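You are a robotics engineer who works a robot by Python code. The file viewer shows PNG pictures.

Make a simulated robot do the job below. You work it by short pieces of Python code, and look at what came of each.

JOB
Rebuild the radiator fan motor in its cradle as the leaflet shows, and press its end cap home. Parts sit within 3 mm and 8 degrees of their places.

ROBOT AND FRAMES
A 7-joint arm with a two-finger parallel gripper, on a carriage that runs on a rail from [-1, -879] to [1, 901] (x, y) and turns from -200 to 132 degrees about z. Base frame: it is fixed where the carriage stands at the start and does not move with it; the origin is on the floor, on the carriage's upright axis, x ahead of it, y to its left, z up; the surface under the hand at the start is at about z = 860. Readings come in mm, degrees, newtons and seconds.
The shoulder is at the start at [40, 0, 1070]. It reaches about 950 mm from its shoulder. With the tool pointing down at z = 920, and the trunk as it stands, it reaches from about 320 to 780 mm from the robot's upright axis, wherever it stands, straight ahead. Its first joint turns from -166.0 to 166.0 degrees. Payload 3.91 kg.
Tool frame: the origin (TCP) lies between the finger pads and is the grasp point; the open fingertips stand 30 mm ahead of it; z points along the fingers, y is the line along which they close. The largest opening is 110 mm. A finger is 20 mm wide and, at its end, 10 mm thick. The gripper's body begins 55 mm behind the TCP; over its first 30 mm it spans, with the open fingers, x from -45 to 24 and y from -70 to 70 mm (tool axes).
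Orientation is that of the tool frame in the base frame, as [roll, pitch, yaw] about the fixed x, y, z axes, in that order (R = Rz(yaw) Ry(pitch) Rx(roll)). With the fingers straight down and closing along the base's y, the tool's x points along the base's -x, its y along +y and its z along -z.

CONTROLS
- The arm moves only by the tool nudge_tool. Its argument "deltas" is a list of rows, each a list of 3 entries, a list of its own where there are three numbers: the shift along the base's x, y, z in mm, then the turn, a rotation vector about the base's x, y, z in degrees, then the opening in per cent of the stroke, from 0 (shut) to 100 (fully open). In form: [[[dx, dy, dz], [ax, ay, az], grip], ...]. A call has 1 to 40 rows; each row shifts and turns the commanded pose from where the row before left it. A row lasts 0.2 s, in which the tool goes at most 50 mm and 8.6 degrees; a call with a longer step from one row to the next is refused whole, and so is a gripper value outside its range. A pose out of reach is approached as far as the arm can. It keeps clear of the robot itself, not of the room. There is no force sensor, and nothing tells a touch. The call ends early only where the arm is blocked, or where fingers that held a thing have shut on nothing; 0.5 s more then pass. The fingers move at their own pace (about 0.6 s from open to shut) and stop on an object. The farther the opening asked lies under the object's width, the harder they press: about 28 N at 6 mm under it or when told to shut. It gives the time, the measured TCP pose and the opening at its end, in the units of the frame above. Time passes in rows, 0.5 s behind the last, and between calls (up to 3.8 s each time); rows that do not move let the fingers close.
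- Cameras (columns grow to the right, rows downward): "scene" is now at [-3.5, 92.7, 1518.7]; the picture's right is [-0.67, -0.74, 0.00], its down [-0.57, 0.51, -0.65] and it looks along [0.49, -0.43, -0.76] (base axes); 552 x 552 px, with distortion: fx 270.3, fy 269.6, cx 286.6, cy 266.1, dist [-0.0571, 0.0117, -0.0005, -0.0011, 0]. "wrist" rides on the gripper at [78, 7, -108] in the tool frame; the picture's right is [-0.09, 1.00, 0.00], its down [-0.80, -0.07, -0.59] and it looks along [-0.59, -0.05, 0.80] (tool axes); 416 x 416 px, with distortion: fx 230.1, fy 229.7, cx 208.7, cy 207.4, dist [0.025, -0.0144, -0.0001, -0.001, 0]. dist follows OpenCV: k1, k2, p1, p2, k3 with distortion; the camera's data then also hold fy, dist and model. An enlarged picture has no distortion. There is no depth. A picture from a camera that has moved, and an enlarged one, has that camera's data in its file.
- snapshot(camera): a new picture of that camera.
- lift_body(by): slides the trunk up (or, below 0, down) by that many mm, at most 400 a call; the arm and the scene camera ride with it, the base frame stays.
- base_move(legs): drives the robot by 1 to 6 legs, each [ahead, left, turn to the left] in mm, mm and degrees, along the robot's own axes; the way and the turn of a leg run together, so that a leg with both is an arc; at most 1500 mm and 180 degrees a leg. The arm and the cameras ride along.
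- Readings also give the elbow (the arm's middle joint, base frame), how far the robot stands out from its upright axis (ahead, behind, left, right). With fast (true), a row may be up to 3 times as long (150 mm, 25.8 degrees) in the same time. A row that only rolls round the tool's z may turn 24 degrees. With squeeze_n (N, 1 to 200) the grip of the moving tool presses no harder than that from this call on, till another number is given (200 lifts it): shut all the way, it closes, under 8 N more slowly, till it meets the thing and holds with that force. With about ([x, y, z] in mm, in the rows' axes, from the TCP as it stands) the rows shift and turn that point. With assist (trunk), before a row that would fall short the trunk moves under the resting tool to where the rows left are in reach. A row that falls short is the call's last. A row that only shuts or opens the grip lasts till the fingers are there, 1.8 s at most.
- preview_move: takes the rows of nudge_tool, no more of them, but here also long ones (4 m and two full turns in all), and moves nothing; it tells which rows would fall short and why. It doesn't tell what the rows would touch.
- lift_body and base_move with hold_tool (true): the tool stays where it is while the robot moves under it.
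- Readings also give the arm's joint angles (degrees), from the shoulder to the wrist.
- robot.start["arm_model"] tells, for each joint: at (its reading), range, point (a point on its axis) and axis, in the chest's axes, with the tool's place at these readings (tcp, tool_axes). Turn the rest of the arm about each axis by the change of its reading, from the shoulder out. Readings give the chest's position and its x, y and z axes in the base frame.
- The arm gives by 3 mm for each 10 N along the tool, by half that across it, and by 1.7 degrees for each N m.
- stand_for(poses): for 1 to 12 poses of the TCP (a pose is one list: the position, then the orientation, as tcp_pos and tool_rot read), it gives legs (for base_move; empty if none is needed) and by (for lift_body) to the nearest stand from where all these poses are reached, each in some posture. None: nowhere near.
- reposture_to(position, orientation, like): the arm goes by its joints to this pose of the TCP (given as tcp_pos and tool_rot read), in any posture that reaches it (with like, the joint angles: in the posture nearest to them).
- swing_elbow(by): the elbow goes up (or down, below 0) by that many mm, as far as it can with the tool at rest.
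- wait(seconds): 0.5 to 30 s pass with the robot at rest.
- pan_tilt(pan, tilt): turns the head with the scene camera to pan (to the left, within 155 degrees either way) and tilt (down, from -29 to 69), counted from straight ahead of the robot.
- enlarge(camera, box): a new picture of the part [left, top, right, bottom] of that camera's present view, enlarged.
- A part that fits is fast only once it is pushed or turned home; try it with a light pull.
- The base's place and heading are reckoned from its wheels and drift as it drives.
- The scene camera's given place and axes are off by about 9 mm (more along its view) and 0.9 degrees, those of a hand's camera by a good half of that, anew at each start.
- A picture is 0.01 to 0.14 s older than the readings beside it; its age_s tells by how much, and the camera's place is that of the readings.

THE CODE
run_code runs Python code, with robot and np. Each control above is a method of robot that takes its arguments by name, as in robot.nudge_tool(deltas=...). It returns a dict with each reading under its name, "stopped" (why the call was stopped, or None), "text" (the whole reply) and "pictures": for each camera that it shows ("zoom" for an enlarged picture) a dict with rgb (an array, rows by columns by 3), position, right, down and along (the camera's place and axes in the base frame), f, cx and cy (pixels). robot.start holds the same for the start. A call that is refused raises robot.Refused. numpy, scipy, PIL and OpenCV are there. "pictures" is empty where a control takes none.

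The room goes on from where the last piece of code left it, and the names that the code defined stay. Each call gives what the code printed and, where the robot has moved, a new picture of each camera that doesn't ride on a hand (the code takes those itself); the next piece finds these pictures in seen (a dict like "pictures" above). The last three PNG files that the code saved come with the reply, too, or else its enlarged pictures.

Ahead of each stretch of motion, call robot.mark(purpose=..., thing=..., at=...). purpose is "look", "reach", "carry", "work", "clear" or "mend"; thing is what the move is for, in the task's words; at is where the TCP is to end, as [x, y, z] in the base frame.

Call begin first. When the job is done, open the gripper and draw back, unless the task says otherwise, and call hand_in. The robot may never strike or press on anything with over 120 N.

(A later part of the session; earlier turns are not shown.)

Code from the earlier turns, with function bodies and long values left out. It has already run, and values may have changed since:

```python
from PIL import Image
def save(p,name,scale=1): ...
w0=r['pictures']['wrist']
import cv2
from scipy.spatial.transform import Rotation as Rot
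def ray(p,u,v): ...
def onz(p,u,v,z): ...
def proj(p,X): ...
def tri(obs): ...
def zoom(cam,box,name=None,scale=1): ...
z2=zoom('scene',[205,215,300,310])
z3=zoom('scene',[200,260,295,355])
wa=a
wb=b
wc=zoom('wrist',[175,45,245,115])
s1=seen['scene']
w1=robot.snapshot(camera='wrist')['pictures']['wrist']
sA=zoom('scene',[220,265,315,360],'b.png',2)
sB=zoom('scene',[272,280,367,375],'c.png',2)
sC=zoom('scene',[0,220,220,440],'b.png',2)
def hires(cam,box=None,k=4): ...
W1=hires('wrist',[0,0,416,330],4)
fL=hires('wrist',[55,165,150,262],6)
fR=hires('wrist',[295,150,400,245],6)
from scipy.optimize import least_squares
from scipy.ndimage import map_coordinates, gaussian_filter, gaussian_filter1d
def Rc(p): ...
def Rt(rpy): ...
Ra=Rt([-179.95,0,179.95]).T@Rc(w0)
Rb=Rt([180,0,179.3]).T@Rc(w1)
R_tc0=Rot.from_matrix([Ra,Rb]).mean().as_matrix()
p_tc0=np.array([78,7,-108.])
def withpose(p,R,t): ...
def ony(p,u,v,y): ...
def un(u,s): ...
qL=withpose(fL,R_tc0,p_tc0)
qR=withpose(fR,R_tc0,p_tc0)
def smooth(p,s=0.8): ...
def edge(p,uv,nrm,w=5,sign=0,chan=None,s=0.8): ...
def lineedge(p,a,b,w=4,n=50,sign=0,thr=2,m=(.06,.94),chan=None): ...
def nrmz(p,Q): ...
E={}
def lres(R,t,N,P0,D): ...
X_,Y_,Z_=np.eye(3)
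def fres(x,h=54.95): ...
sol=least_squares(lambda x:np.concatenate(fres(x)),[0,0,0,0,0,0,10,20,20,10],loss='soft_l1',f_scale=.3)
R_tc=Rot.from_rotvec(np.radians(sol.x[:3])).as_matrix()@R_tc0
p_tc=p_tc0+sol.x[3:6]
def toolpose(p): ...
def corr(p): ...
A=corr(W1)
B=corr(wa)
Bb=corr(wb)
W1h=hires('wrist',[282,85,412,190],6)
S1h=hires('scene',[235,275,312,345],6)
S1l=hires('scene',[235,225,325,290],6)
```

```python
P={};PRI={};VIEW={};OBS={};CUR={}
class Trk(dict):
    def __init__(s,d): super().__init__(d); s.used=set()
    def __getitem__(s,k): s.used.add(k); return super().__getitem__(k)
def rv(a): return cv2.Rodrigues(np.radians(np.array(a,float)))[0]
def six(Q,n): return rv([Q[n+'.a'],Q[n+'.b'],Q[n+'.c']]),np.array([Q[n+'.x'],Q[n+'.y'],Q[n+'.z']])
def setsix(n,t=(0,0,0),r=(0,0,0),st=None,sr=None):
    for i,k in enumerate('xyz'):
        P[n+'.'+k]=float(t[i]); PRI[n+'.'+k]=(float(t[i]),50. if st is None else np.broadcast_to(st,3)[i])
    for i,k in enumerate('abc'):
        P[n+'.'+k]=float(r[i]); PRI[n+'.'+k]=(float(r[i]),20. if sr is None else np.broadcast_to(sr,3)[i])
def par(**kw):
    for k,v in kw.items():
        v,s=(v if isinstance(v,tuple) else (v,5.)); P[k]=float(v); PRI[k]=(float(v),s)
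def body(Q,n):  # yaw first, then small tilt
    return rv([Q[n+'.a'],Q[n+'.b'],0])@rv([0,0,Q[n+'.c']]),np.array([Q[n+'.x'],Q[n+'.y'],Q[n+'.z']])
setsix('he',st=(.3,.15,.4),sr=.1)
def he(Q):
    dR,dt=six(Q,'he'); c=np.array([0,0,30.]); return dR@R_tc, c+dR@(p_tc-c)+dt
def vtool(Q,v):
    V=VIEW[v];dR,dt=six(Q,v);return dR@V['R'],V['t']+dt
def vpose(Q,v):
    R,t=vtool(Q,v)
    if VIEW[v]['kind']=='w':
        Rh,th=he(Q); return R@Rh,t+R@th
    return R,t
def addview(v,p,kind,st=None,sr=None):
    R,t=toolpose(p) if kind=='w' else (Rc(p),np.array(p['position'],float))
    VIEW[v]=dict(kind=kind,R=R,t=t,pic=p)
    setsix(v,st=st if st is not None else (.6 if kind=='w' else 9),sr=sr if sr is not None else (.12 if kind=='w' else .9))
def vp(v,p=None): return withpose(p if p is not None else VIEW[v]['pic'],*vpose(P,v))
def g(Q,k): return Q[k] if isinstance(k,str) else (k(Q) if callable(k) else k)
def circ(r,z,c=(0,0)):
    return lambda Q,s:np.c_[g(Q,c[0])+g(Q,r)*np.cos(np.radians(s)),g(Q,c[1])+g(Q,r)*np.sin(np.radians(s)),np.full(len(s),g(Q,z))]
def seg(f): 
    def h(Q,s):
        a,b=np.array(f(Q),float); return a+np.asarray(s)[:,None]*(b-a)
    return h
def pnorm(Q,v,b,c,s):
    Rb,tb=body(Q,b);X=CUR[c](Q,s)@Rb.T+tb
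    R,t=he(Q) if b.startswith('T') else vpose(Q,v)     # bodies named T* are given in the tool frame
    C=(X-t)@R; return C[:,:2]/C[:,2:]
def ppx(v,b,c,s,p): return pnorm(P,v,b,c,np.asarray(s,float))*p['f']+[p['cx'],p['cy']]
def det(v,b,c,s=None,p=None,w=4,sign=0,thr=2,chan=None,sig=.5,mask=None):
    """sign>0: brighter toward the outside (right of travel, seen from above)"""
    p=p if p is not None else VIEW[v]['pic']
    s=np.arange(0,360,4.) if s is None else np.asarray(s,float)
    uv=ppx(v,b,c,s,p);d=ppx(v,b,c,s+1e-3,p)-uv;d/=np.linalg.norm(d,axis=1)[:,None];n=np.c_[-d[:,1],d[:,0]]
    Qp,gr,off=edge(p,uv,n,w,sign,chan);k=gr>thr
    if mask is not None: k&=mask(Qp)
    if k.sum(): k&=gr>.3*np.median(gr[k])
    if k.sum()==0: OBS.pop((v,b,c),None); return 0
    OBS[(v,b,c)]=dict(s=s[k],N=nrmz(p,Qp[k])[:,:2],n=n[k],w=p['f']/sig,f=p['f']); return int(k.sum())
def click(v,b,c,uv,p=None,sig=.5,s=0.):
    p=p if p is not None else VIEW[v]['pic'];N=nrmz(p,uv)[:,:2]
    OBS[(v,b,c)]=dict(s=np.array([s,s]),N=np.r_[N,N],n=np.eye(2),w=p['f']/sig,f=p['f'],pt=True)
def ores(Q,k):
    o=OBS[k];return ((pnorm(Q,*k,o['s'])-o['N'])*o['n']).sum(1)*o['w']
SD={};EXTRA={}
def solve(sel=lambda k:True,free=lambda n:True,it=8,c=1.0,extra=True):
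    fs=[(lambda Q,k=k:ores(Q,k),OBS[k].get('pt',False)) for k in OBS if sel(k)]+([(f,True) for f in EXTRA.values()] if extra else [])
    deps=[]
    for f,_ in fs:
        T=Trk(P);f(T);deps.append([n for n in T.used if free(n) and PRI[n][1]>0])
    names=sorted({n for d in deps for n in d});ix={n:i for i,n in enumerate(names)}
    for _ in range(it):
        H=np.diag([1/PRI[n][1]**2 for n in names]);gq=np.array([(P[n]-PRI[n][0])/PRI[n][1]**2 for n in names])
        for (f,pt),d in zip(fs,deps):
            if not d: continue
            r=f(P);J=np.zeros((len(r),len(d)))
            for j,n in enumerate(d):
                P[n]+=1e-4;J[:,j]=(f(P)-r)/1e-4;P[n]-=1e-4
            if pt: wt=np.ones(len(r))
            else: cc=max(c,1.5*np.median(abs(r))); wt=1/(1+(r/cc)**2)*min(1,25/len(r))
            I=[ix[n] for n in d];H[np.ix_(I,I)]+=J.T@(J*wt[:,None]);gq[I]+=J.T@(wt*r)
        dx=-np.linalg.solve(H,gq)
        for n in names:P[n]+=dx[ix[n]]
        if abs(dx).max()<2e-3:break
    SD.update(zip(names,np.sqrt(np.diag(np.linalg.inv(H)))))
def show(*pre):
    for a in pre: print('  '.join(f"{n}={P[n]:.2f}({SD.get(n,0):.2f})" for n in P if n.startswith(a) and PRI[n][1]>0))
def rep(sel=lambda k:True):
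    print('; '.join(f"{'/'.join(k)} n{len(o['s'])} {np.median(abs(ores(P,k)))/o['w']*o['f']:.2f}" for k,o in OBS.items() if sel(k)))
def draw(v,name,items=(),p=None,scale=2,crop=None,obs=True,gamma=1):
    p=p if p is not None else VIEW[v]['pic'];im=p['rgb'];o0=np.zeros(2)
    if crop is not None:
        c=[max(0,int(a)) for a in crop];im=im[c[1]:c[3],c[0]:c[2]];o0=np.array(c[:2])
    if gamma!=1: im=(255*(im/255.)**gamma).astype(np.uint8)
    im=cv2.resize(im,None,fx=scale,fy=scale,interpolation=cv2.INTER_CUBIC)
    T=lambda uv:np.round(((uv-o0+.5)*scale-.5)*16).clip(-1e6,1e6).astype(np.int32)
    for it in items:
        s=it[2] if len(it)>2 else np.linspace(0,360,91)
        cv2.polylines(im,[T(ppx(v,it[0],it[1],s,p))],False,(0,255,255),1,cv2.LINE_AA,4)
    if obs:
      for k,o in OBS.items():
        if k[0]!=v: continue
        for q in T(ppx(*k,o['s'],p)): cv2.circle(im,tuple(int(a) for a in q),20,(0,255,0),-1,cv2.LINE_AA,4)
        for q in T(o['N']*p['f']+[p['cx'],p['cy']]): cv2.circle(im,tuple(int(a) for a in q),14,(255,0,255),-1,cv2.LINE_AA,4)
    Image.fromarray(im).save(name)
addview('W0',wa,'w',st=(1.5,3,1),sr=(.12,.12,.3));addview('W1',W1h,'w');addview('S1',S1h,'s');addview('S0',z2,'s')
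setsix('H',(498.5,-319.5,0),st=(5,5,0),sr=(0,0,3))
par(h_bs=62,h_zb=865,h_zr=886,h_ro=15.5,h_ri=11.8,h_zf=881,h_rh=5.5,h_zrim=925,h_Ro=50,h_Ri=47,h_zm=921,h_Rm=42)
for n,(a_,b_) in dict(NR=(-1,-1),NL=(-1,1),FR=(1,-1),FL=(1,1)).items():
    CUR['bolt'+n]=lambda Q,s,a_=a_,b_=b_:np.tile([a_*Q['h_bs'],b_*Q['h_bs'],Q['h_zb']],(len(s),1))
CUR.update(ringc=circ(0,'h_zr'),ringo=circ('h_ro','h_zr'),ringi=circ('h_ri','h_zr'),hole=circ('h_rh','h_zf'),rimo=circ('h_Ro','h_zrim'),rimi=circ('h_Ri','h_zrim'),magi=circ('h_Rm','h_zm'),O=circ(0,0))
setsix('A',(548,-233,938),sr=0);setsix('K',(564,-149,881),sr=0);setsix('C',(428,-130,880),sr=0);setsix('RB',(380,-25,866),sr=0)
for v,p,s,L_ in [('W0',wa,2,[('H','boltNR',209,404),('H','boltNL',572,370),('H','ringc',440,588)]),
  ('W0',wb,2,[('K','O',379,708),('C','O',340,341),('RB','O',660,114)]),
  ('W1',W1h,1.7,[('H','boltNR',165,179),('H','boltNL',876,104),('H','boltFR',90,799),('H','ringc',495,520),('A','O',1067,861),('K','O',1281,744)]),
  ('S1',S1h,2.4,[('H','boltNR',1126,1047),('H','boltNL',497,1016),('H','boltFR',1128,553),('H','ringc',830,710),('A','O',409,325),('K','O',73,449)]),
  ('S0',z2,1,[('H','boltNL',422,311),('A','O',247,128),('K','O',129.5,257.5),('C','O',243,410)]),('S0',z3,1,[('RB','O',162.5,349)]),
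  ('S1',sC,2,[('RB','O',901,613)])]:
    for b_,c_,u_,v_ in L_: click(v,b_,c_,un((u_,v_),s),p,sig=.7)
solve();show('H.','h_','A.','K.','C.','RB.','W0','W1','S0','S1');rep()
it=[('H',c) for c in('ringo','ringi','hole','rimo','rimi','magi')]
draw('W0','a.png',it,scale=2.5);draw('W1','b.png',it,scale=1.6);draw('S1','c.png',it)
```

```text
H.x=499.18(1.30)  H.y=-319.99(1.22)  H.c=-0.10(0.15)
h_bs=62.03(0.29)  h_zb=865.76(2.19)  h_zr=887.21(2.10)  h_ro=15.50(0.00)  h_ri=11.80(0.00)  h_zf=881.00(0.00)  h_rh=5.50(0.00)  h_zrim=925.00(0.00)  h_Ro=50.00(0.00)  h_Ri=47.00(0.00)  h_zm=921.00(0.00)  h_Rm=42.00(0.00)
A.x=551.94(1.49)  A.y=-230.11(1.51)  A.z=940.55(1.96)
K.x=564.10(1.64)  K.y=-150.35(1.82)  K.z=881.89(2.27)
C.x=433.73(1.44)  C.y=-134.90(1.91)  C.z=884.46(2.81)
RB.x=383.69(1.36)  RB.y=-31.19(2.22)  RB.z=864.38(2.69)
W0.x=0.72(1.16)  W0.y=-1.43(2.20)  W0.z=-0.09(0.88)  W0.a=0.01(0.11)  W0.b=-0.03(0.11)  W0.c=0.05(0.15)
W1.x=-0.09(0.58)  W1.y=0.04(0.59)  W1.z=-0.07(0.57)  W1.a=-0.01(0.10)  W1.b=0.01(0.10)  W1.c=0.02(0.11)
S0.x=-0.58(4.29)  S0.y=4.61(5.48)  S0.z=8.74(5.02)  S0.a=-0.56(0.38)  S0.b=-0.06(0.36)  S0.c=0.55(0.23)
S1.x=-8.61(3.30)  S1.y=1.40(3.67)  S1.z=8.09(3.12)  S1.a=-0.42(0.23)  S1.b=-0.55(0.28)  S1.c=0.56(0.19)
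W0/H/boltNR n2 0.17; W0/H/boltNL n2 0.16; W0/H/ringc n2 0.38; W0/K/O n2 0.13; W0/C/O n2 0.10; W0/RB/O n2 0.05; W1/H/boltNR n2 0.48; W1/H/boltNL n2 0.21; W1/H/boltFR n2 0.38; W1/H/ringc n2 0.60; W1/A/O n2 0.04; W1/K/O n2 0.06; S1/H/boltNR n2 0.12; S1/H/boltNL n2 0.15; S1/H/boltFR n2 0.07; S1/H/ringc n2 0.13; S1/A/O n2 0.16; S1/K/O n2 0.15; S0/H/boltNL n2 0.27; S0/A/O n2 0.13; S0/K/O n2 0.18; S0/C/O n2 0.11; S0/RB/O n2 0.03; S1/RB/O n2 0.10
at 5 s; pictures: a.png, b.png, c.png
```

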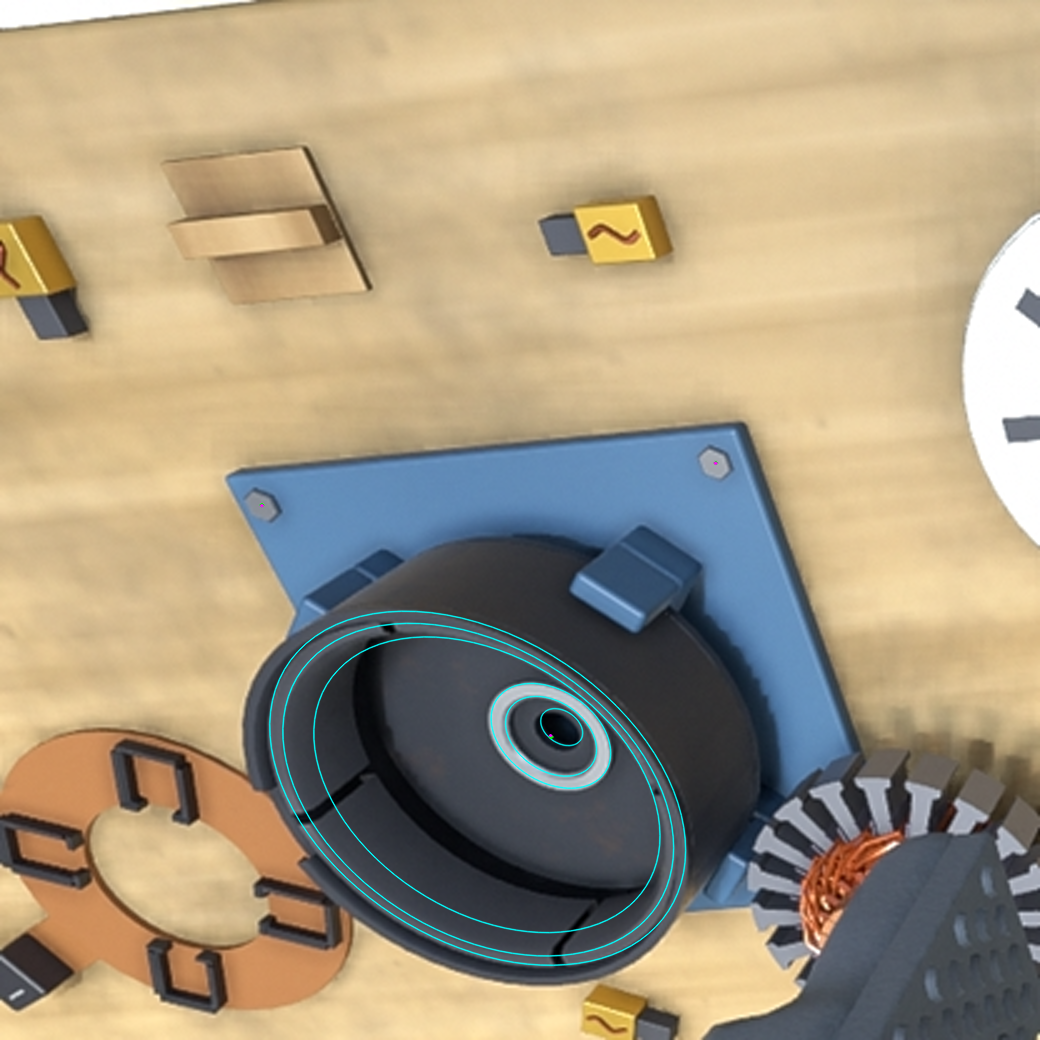

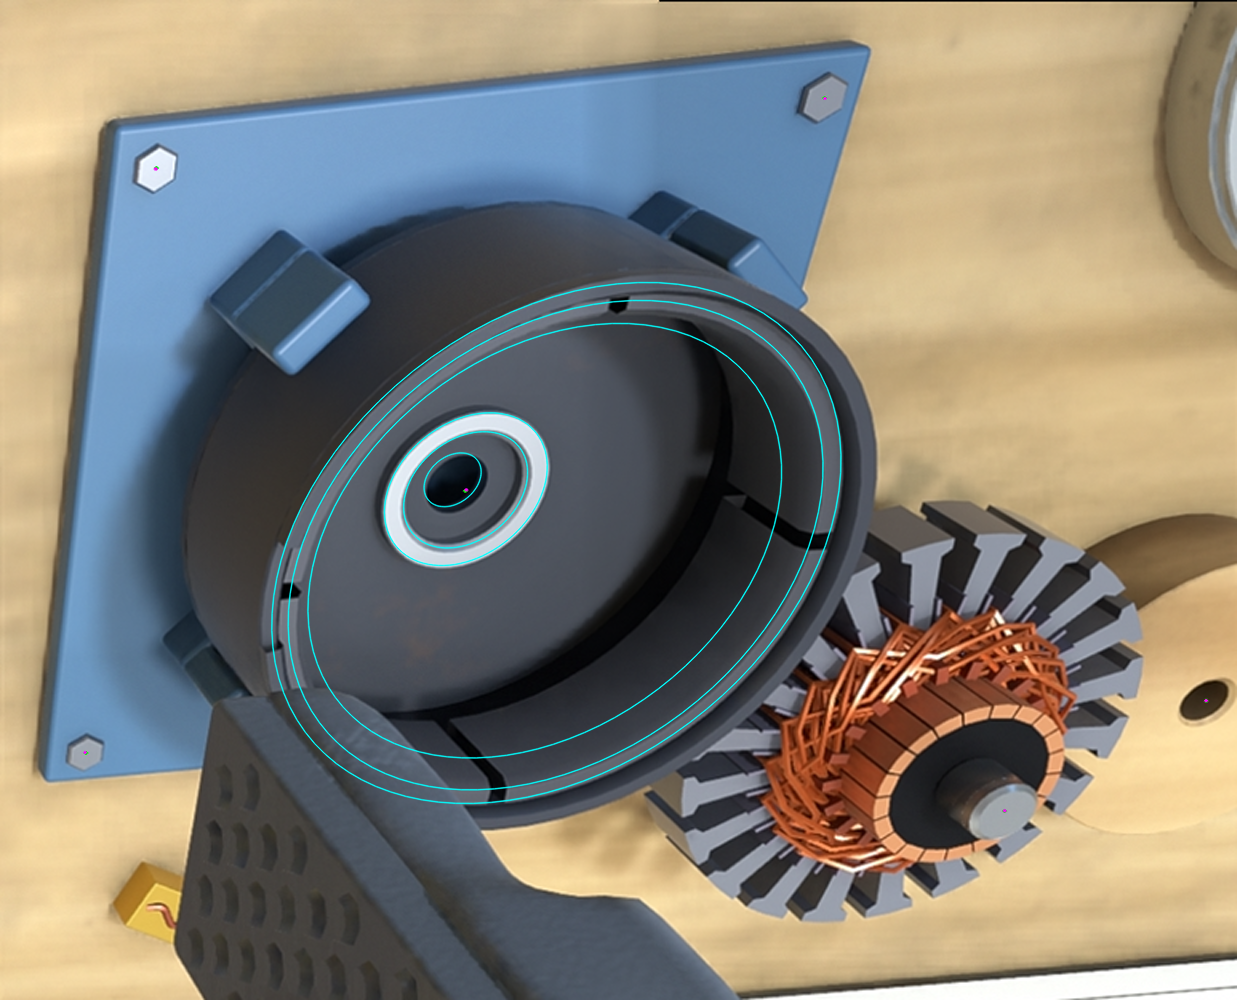

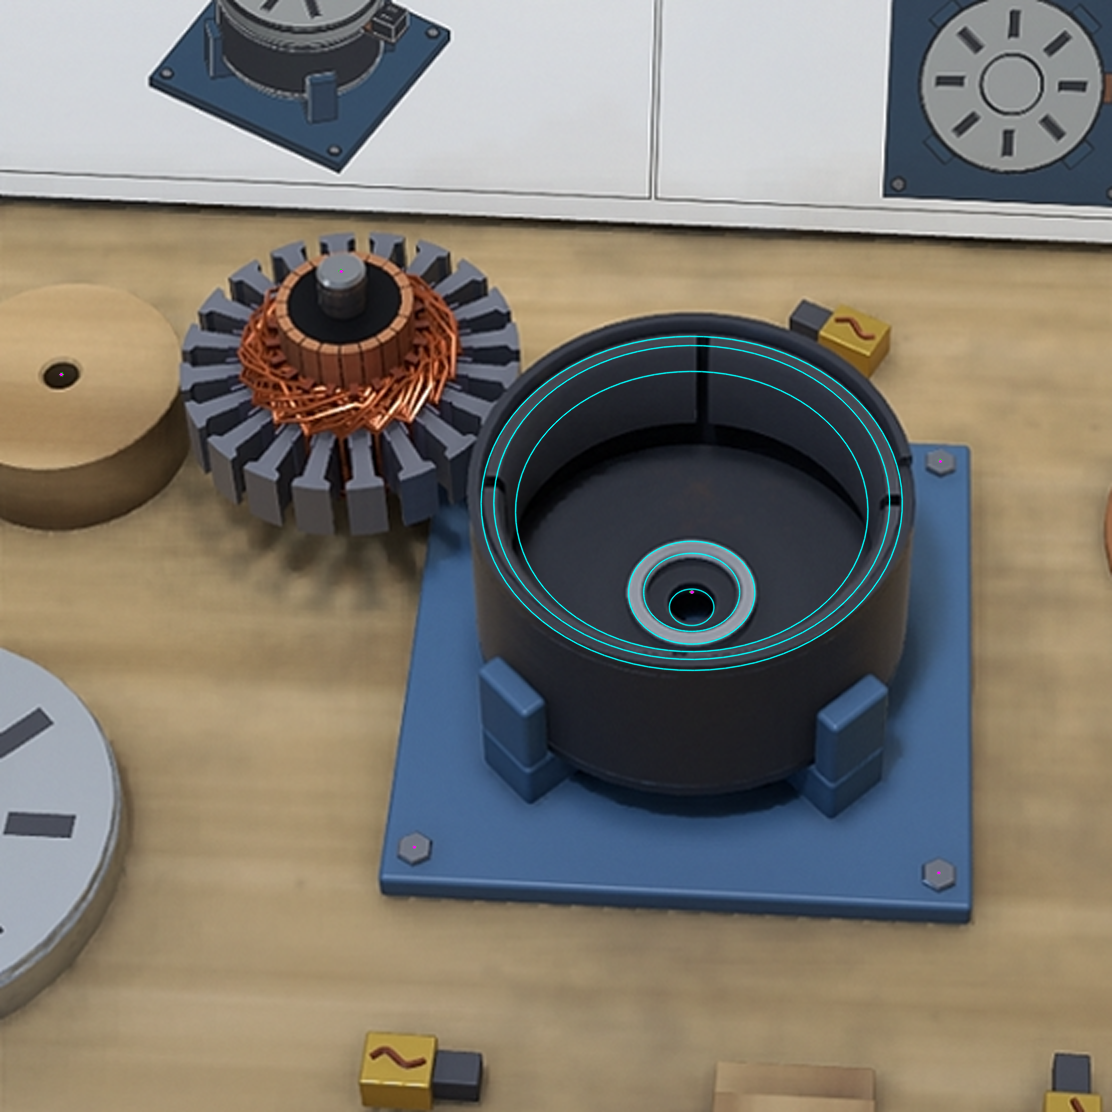

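```python
par(h_zrim=929.5,h_Ro=52.7,h_Ri=49.6,h_zm=925.5,h_Rm=45)
ar=lambda a,b,d=3.:np.arange(a,b,d)
par(a_rc=15,a_rb=12.4,a_zc=-12,a_rs=5,a_rl=42,a_zl=-34)
CUR.update(como=circ('a_rc','a_zc'),comi=circ('a_rb','a_zc'),shaft=circ('a_rs',0),lam=circ('a_rl','a_zl'))
par(c_rb=16,c_R=52,c_z=-6)
CUR.update(boss=circ('c_rb',0),capo=circ('c_R','c_z'))
par(rb_o=11,rb_1=9.6,rb_2=5.7,rb_i=4.4,rb_h=7)
CUR.update(rbo=circ('rb_o',0),rb1=circ('rb_1',0),rb2=circ('rb_2',0),rbi=circ('rb_i',0),rbb=circ('rb_o',lambda Q:-Q['rb_h']))
for i in range(3):
    for v in('W0','W1','S1'):
        det(v,'H','ringo',sign=-1,w=3);det(v,'H','ringi',sign=1,w=2)
    det('W0','H','rimo',ar(-70,50),sign=1);det('W1','H','rimo',np.r_[ar(0,30),ar(85,135)],sign=1);det('S1','H','rimo',ar(-70,45),sign=1);det('S0','H','rimo',ar(-60,40),sign=1)
    for v in('W1','S1','S0'): det(v,'A','comi',sign=1,w=3,chan=(1,0,-1),thr=8)
    solve()
rep(lambda k:not OBS[k].get('pt'));show('H.','h_','A.','a_')
it=[('H',c) for c in('ringo','ringi','hole','rimo','rimi','magi')]+[('A',c) for c in('como','shaft','lam')]+[('C','boss'),('C','capo'),('RB','rbo'),('RB','rb1'),('RB','rb2')]
draw('S0','a.png',it,scale=2);draw('W1','b.png',it,scale=1.6);draw('S1','c.png',it)
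```

```text
W0/H/ringo n90 0.17; W0/H/ringi n64 0.37; W1/H/ringo n90 0.16; W1/H/ringi n90 0.21; S1/H/ringo n90 0.15; S1/H/ringi n70 0.15; W0/H/rimo n36 0.05; W1/H/rimo n23 0.19; S1/H/rimo n30 0.05; S0/H/rimo n26 0.08; W1/A/comi n80 0.14; S1/A/comi n87 0.09; S0/A/comi n79 0.11
H.x=499.04(1.14)  H.y=-320.28(1.10)  H.c=-0.12(0.14)
h_bs=62.00(0.26)  h_zb=866.00(1.99)  h_zr=887.95(1.90)  h_ro=15.73(0.07)  h_ri=12.33(0.06)  h_zf=881.00(0.00)  h_rh=5.50(0.00)  h_zrim=930.87(1.75)  h_Ro=53.02(0.24)  h_Ri=49.60(0.00)  h_zm=925.50(0.00)  h_Rm=45.00(0.00)
A.x=552.08(1.34)  A.y=-230.39(1.39)  A.z=940.48(1.75)
a_rc=15.00(0.00)  a_rb=14.19(0.07)  a_zc=-11.32(0.23)  a_rs=5.00(0.00)  a_rl=42.00(0.00)  a_zl=-34.00(0.00)
at 5 s; pictures: a.png, b.png, c.png
```

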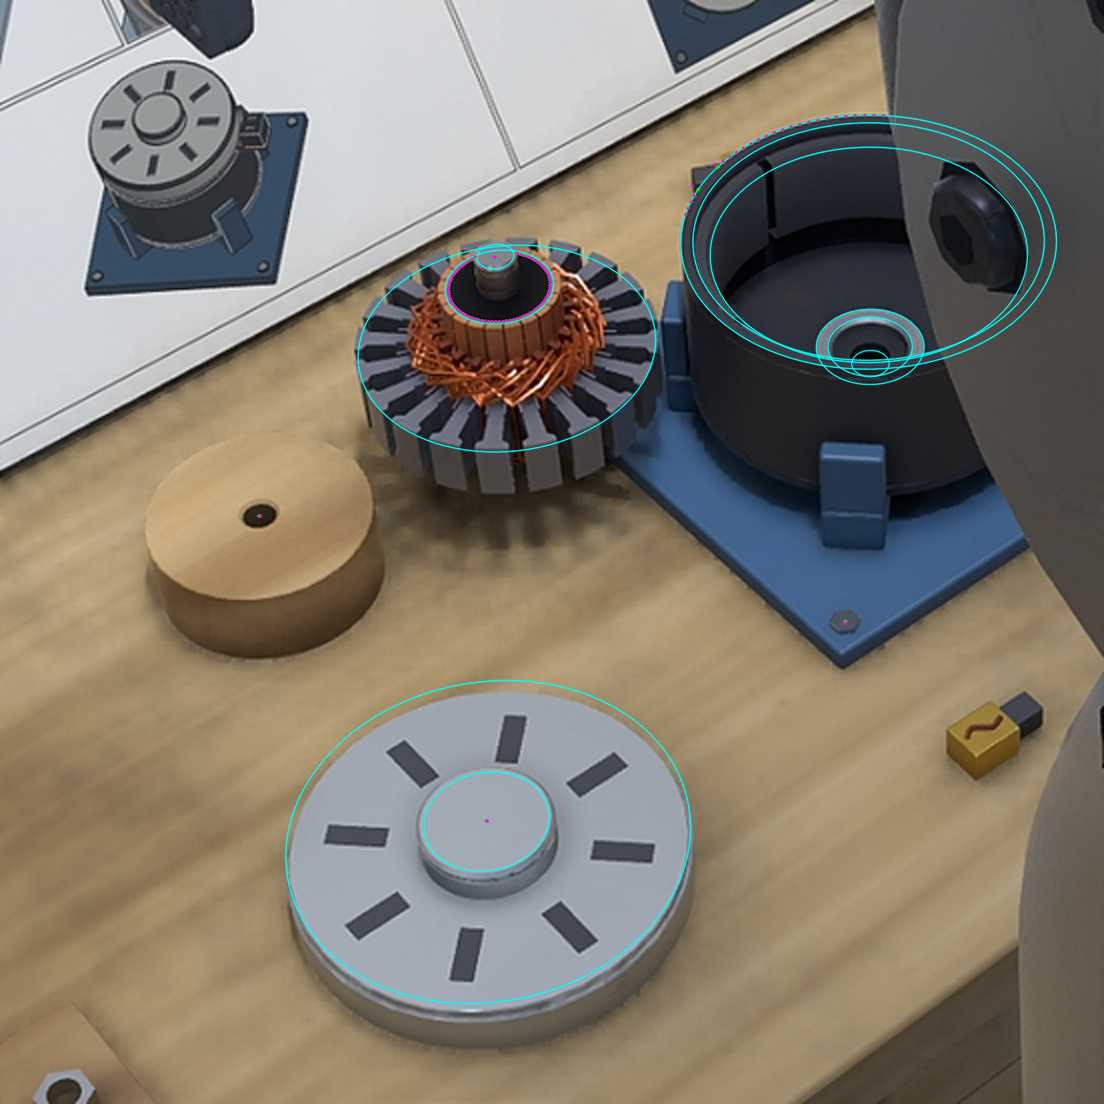

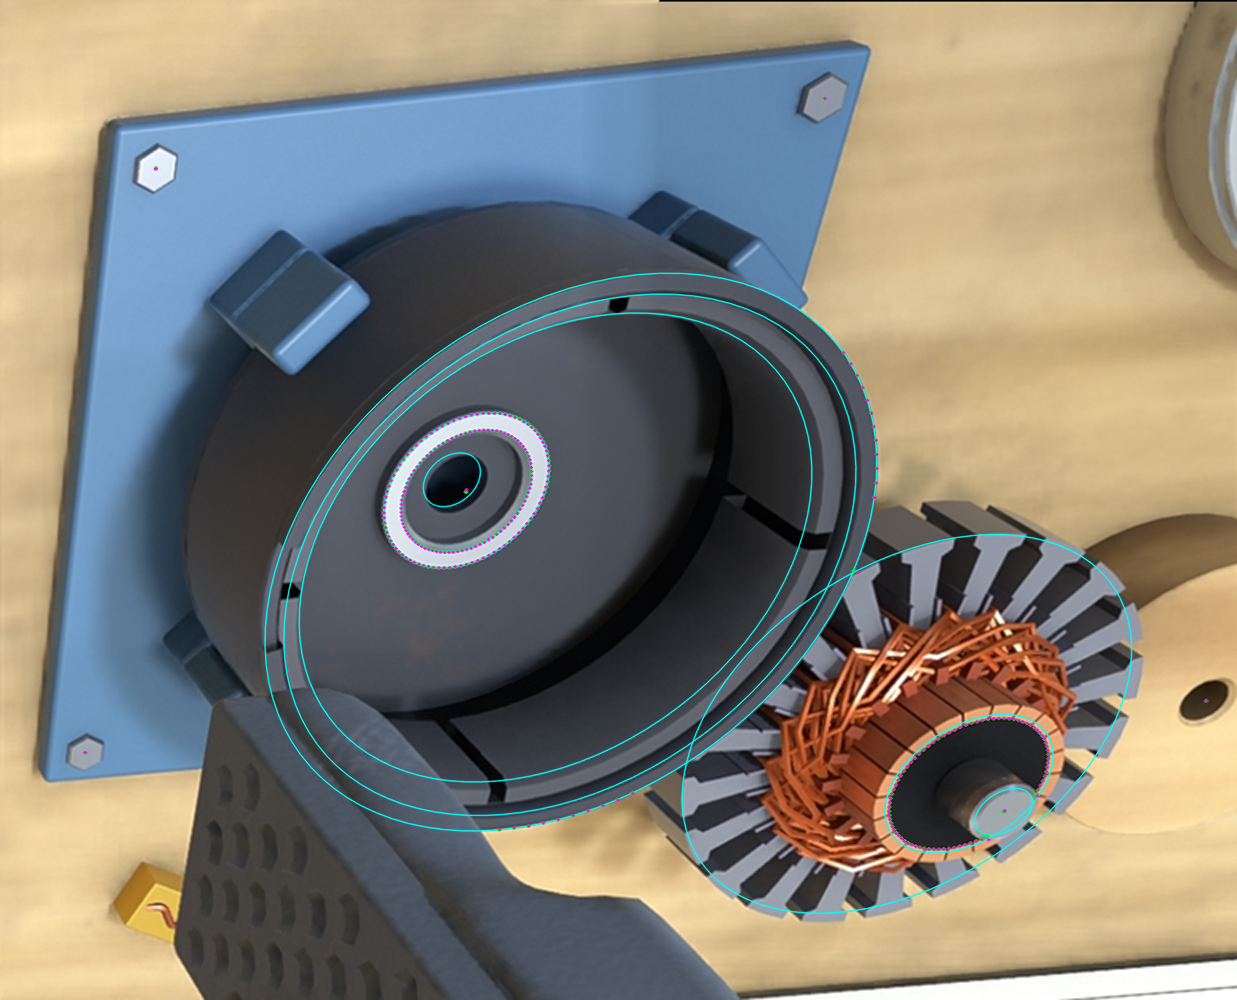

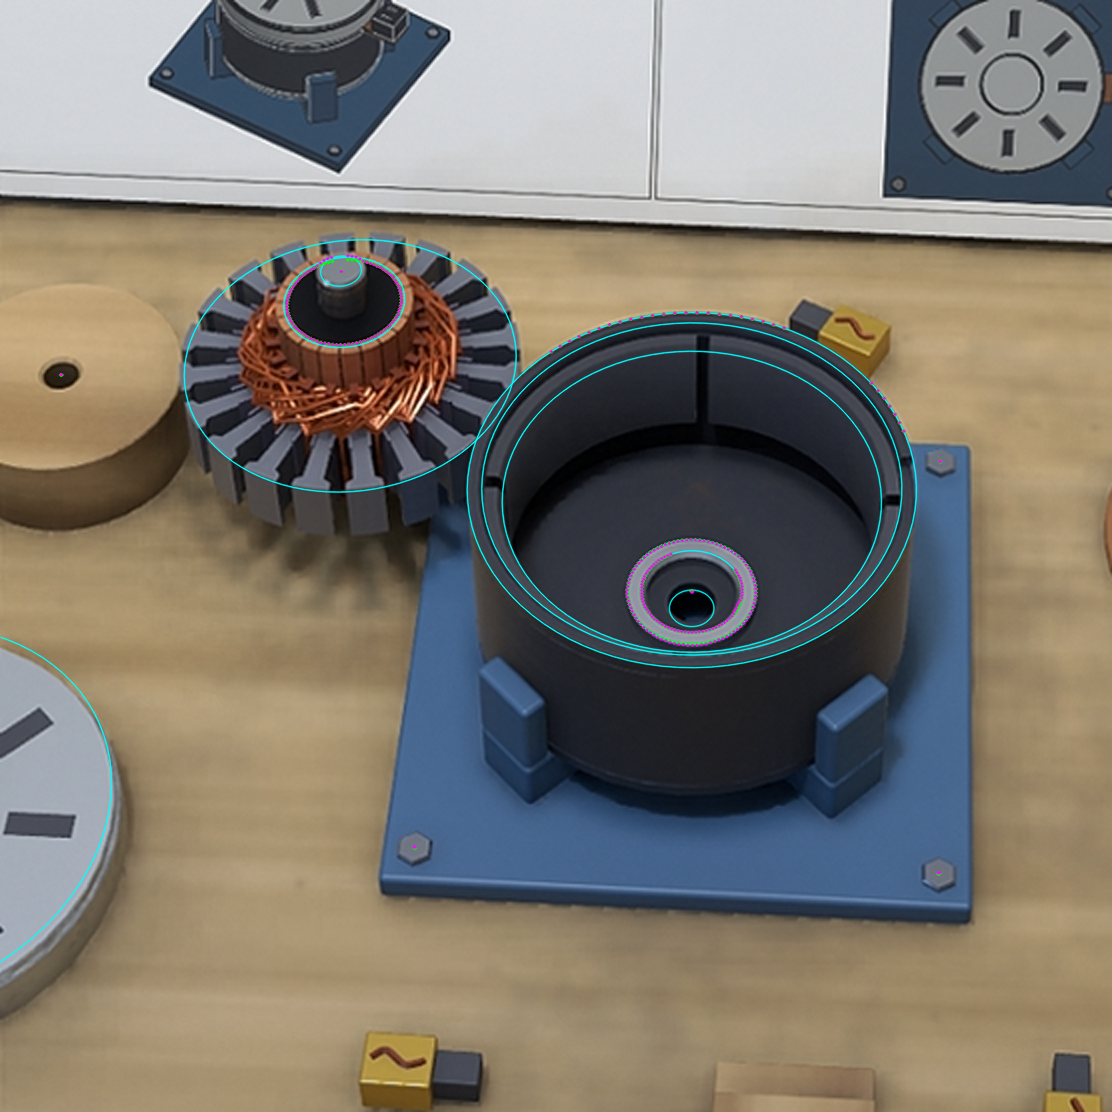

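```python
R0=Rt([180,0,180])
CMD=dict(p=np.array([397.9,-534.5,1218.1]),R=rv([0,0,-.65])@R0,g=110.)
LOG=[]
def Ry_(yaw,tilt=(0,0)): return rv([tilt[0],tilt[1],0])@rv([0,0,yaw])@R0
def yawof(R): M=R@R0.T; return np.degrees(np.arctan2(M[1,0],M[0,0]))
def tiltof(R): z=-R[:,2]; return np.degrees([-z[1],z[0]])
CMD['yaw']=-.65;CMD['tilt']=np.zeros(2)
def plan(pts,yaw=None,op=None,tilt=None,v=220,a=450,blend=35,turn=(0,1),gw=(0,1),vend=None,vstart=None,frm=None):
    """one flowing path through pts; turn/gw: part of the path length over which yaw/opening change; vend=(mm,speed)"""
    S=frm or CMD
    W=[S['p']]+[np.array(p,float) for p in pts];C=[W[0]]
    for i in range(1,len(W)-1):
        l0,l1=np.linalg.norm(W[i]-W[i-1]),np.linalg.norm(W[i+1]-W[i]);b=np.broadcast_to(blend,len(W)-2)[i-1]
        A_=W[i]+(W[i-1]-W[i])*min(b/l0,.5 if i>1 else .8);B_=W[i]+(W[i+1]-W[i])*min(b/l1,.5 if i<len(W)-2 else .8)
        C+=[(1-t)**2*A_+2*t*(1-t)*W[i]+t*t*B_ for t in np.linspace(0,1,21)]
    C=np.array(C+[W[-1]]);sl=np.r_[0,np.cumsum(np.linalg.norm(np.diff(C,axis=0),axis=1)+1e-9)];Lh=sl[-1]
    yaw=S['yaw'] if yaw is None else yaw;op=S['g'] if op is None else op;tilt=S['tilt'] if tilt is None else np.array(tilt,float)
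    s=np.linspace(0,Lh,801);ds=s[1];fr=lambda s,w:np.clip((s/Lh-w[0])/(w[1]-w[0]),0,1)
    vm=np.full(801,float(v));ang=np.hypot(yaw-S['yaw'],np.linalg.norm(tilt-S['tilt']))
    if ang>0: vm[(s/Lh>=turn[0]-.002)&(s/Lh<=turn[1]+.002)]=min(v,40*Lh*(turn[1]-turn[0])/ang)
    if vend: k=s>Lh-vend[0];vm[k]=np.minimum(vm[k],vend[1])
    if vstart: k=s<vstart[0];vm[k]=np.minimum(vm[k],vstart[1])
    vm[0]=vm[-1]=0
    for i in range(1,801):vm[i]=min(vm[i],np.sqrt(vm[i-1]**2+2*a*ds))
    for i in range(799,-1,-1):vm[i]=min(vm[i],np.sqrt(vm[i+1]**2+2*a*ds))
    t=np.r_[0,np.cumsum(2*ds/(vm[1:]+vm[:-1]))];n=max(1,int(np.ceil(t[-1]/.2)))
    ss=np.interp(np.linspace(0,t[-1],n+1)[1:],t,s);out=[]
    for q in ss:
        f=fr(q,turn);y=S['yaw']+f*(yaw-S['yaw']);tl=S['tilt']+f*(tilt-S['tilt'])
        out.append(dict(p=np.array([np.interp(q,sl,C[:,i]) for i in range(3)]),yaw=y,tilt=tl,R=Ry_(y,tl),g=S['g']+fr(q,gw)*(op-S['g'])))
    return out
def rows(st):
    pr=CMD;o=[]
    for s in st:
        o.append([[round(float(a),4) for a in s['p']-pr['p']],[round(float(a),4) for a in Rot.from_matrix(s['R']@pr['R'].T).as_rotvec(degrees=True)],round(float(np.clip(s['g']/1.1,0,100)),3)]);pr=s
    return o
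def run(st,**kw):
    global last
    last=r=robot.nudge_tool(deltas=rows(st),**kw);CMD.update(st[-1])
    Rm=Rt(r['tool_rot']);LOG.append((dict(CMD),{k:v for k,v in r.items() if k!='pictures'}))
    print(f"t={r['t']} rows={len(st)} stop={r['stopped']} cmd={CMD['p']} read={r['tcp_pos']} d={np.array(r['tcp_pos'])-CMD['p']} yaw {CMD['yaw']:.2f}/{yawof(Rm):.2f} tilt={tiltof(Rm)} op={r['opening']} q={r['joint angles']}")
    return r
def go(pts,sq=None,**kw): return run(plan(pts,**kw),**({} if sq is None else dict(squeeze_n=sq)))
def grip(op,sq=None): return run([dict(CMD,g=op)],**({} if sq is None else dict(squeeze_n=sq)))
def pos(b): return body(P,b)[1]
def wview(v):
    p=robot.snapshot(camera='wrist')['pictures']['wrist'];addview(v,p,'w');V=VIEW[v];V['raw']=p;V['cmd']=dict(CMD);V['read']=(Rt(last['tool_rot']),np.array(last['tcp_pos']));V['op']=last['opening']
    print('cam-tool',V['t']-CMD['p'],tiltof(V['R']),round(yawof(V['R']),2))
    V['t']=(V['t']+V['read'][1])/2;V['R']=Rot.from_matrix([V['R'],V['read'][0]]).mean().as_matrix()
    setsix(v,st=.45,sr=.09);return p
def around(v,X,r,k=None,cam='wrist',h=0):
    q=vp(v,VIEW[v]['raw']);X=np.array(X,float);an=np.radians(np.arange(0,360,30))
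    uv=proj(q,[X+[r*np.cos(a),r*np.sin(a),dz] for a in an for dz in (0,h)]);b=[*(uv.min(0)-2),*(uv.max(0)+2)]
    if k is None: k=float(np.clip((416 if cam=='wrist' else 552)/(max(b[2]-b[0],b[3]-b[1])+3),3,6))
    return hires(cam,b,k)
def rpt(v):
    R,t=vtool(P,v);print(v,'tool',t,'-cmd',t-VIEW[v]['cmd']['p'],'tilt',tiltof(R),'yaw',round(yawof(R),2))
VIEW['S1']['raw']=s1;VIEW['W1']['raw']=w1
# sharp records of the other parts from this stand, for later stereo
W1p=hires('wrist',[208,98,280,190],6);W1b=hires('wrist',[245,40,392,90],6)
S1p=hires('scene',[298,285,365,370],6);S1c=hires('scene',[170,305,275,365],6)
tg=[pos('RB')[0],pos('RB')[1],925]
robot.mark(purpose='reach',thing='red bearing',at=[383.7,-31.2,892])
go([[tg[0],tg[1]-15,1010],tg],yaw=25,op=38,blend=70)
p=wview('W2');save(p,'a.png',2)
W2r=around('W2',pos('RB'),26);VIEW['W2']['pic']=W2r
draw('W2','b.png',[('RB','rbo'),('RB','rb1'),('RB','rb2')],scale=2)
```

```text
t=8.6 rows=17 stop=None cmd=[383.57 -31.17 925.  ] read=[384.3, -31.5, 924.9] d=[ 0.73 -0.33 -0.1 ] yaw 25.00/24.70 tilt=[-0.04  0.09] op=39.2 q=[-43.5, 42.9, 16.4, 87.3, -14.1, 52.0, 39.0]
cam-tool [ 2.9  -0.63 -0.28] [-0.06  0.12] 24.69
at 9 s; pictures: scene, a.png, b.png
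```

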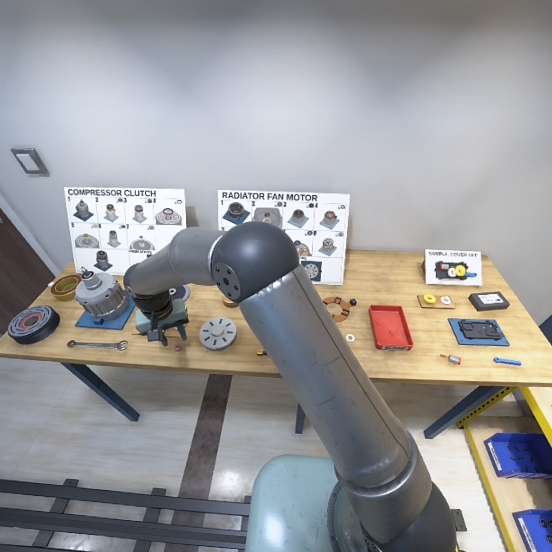

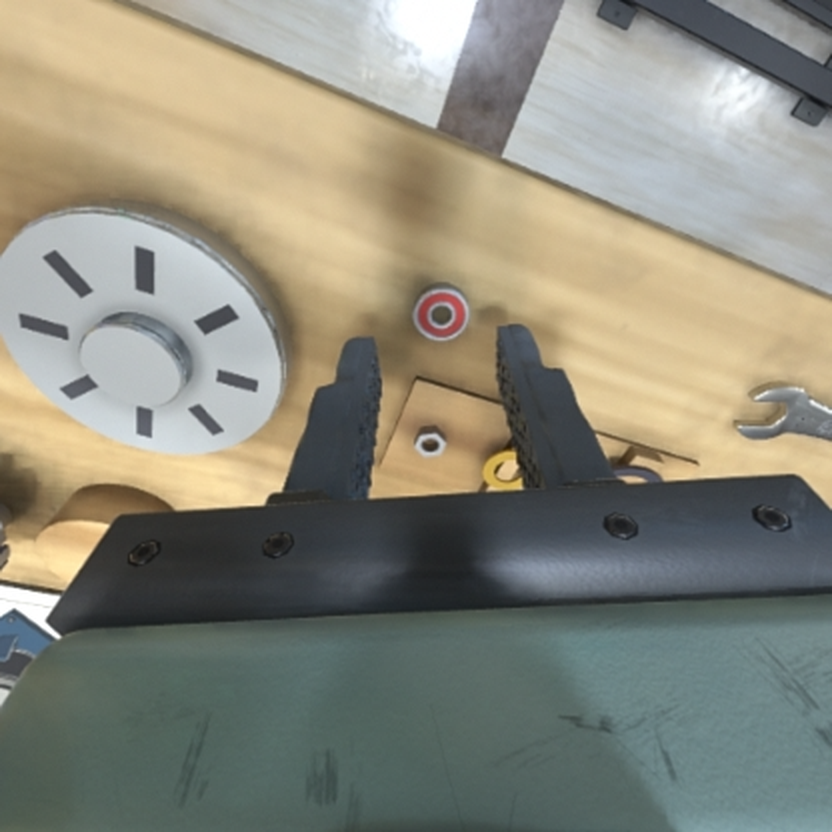

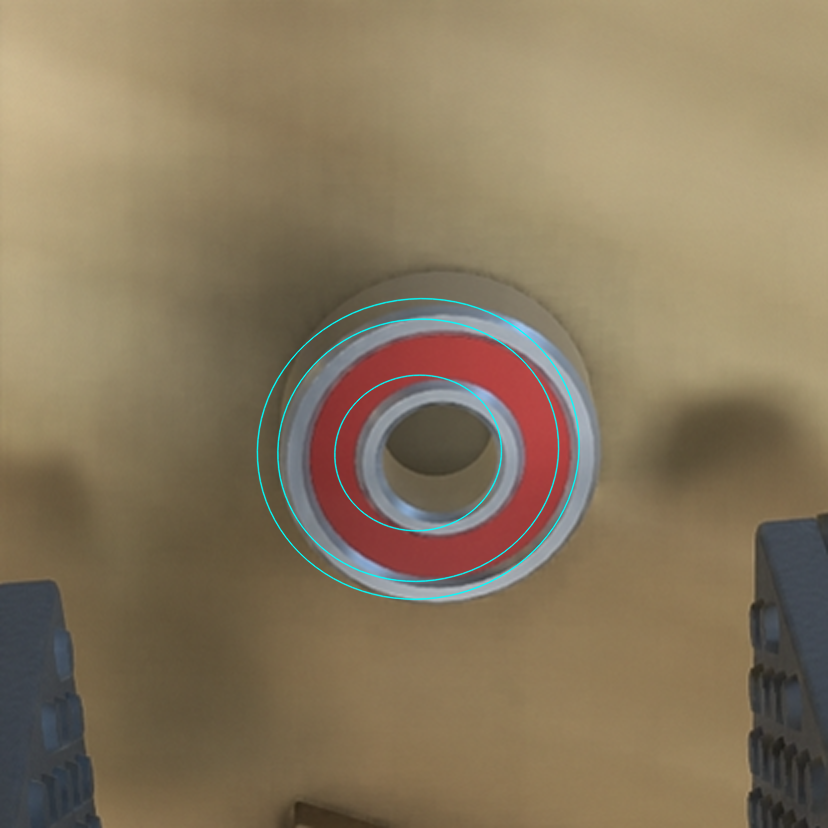

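```python
# fingers at the second opening
f2=hires('wrist',[150,155,290,255],6)
setsix('T',st=0,sr=0)
par(f_off=(.4,.5),f_hw=(9.6,.5))
def fcurves(v):
    par(**{'op'+v:(VIEW[v]['op'],.15)})
    for n,sg in(('L',-1),('R',1)):
        y=lambda Q,sg=sg:sg*(Q['op'+v]/2+Q['f_off'])
        CUR[n+'tip'+v]=seg(lambda Q,y=y:[[Q['f_hw'],y(Q),30],[-Q['f_hw'],y(Q),30]])
        CUR[n+'far'+v]=seg(lambda Q,y=y:[[-Q['f_hw'],y(Q),30],[-Q['f_hw'],y(Q),-20]])
        CUR[n+'near'+v]=seg(lambda Q,y=y:[[Q['f_hw'],y(Q),30],[Q['f_hw'],y(Q),-20]])
        CUR[n+'end'+v]=seg(lambda Q,y=y,sg=sg:[[Q['f_hw'],y(Q)+sg*.8,30],[Q['f_hw'],y(Q)+sg*3,30]])
    return [('T',n+c+v,np.array([0,1.])) for n in 'LR' for c in('tip','far','end','near')]
it=fcurves('W2');draw('W2','a.png',it,p=f2,scale=1.7,obs=False,gamma=.7)
par(c_rb=17.5,c_z=-8,c_R=51,v_0=26,v_1=42,v_w=3)
def vent(i,side):
    def f(Q):
        a,b,w=Q['v_0'],Q['v_1'],Q['v_w'];c=np.array([[a,-w],[b,-w],[b,w],[a,w],[a,-w]])[side:side+2]
        return np.c_[c,[Q['c_z']]*2]@rv([0,0,45*i]).T
    return f
def poly(fs):  # several segments as one curve; s = index + fraction
    def h(Q,s):
        S=np.array([f(Q) for f in fs]) if isinstance(fs,list) else np.array(fs(Q));i=np.floor(s).astype(int).clip(0,len(S)-1);t=(s-i)[:,None];return S[i,0]*(1-t)+S[i,1]*t
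    return h
CUR['vents']=poly([vent(i,k) for i in range(8) for k in range(4)])
sv=np.array([i+t for i in range(32) for t in((.2,.4,.6,.8) if i%2==0 else (.35,.65))])
q=vp('W0',wb);X=onz(q,*un((456,323),2),P['C.z']-8)-pos('C');P['C.c']=np.degrees(np.arctan2(X[1],X[0]))-90;PRI['C.c']=(P['C.c'],10);print(P['C.c'])
W2c=hires('wrist',[0,95,150,232],3)
par(rb_1=9.0,rb_2=5.7)
click('W2','RB','O',un((440,458),2),sig=2);solve()
for w in(5,3,2):
    for v,p in(('W0',wb),('S0',z2),('S1',S1c),('W2',W2c)): det(v,'C','vents',sv,p=p,sign=1,w=w)
    for v,p in(('W0',wc),('S0',z3),('S1',S1c),('W2',W2r)):
        det(v,'RB','rb1',p=p,sign=-1,chan=(1,-.5,-.5),w=w if v=='W2' else 2);det(v,'RB','rb2',p=p,sign=1,chan=(1,-.5,-.5),w=w if v=='W2' else 2)
    solve()
rep(lambda k:k[1] in('C','RB'));show('RB','rb_','C.','c_','v_','H.','h_','he','W2');rpt('W2')
draw('W2','b.png',[('RB','rbo'),('RB','rbb')],scale=2);draw('W2','c.png',[('C','boss'),('C','capo')],p=W2c,scale=2)
```

```text
0.06804383596575292
W0/C/O n2 0.31; W0/RB/O n2 0.27; S0/C/O n2 0.41; S0/RB/O n2 0.58; S1/RB/O n2 0.45; W2/RB/O n2 0.30; W0/C/vents n96 0.19; S0/C/vents n96 0.10; S1/C/vents n96 0.07; W2/C/vents n96 0.14; W0/RB/rb1 n90 0.08; W0/RB/rb2 n90 0.12; S0/RB/rb1 n90 0.05; S0/RB/rb2 n90 0.07; S1/RB/rb1 n90 0.07; S1/RB/rb2 n90 0.08; W2/RB/rb1 n90 0.14; W2/RB/rb2 n90 0.13
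RB.x=383.60(0.54)  RB.y=-29.76(0.50)  RB.z=863.10(0.76)
rb_o=11.00(0.00)  rb_1=8.96(0.02)  rb_2=5.80(0.02)  rb_i=4.40(0.00)  rb_h=7.00(0.00)
C.x=434.20(0.54)  C.y=-134.07(0.45)  C.z=882.50(0.87)  C.c=-0.09(0.10)
c_rb=17.50(0.00)  c_R=51.00(0.00)  c_z=-9.77(0.54)
v_0=26.95(0.07)  v_1=43.12(0.09)  v_w=3.09(0.03)
H.x=499.12(0.67)  H.y=-319.38(0.48)  H.c=-0.11(0.11)
h_bs=62.09(0.11)  h_zb=865.72(0.78)  h_zr=887.70(0.74)  h_ro=15.76(0.04)  h_ri=12.35(0.03)  h_zf=881.00(0.00)  h_rh=5.50(0.00)  h_zrim=930.72(0.72)  h_Ro=53.06(0.12)  h_Ri=49.60(0.00)  h_zm=925.50(0.00)  h_Rm=45.00(0.00)
he.x=0.02(0.30)  he.y=-0.00(0.15)  he.z=0.06(0.40)  he.a=-0.00(0.07)  he.b=0.01(0.07)  he.c=-0.03(0.08)
W2.x=0.07(0.41)  W2.y=-0.17(0.43)  W2.z=-0.21(0.41)  W2.a=-0.04(0.07)  W2.b=-0.00(0.08)  W2.c=0.01(0.07)
W2 tool [385.46 -31.82 924.61] -cmd [ 1.88 -0.65 -0.39] tilt [-0.09  0.1 ] yaw 24.7
at 9 s; pictures: a.png, b.png, c.png
```

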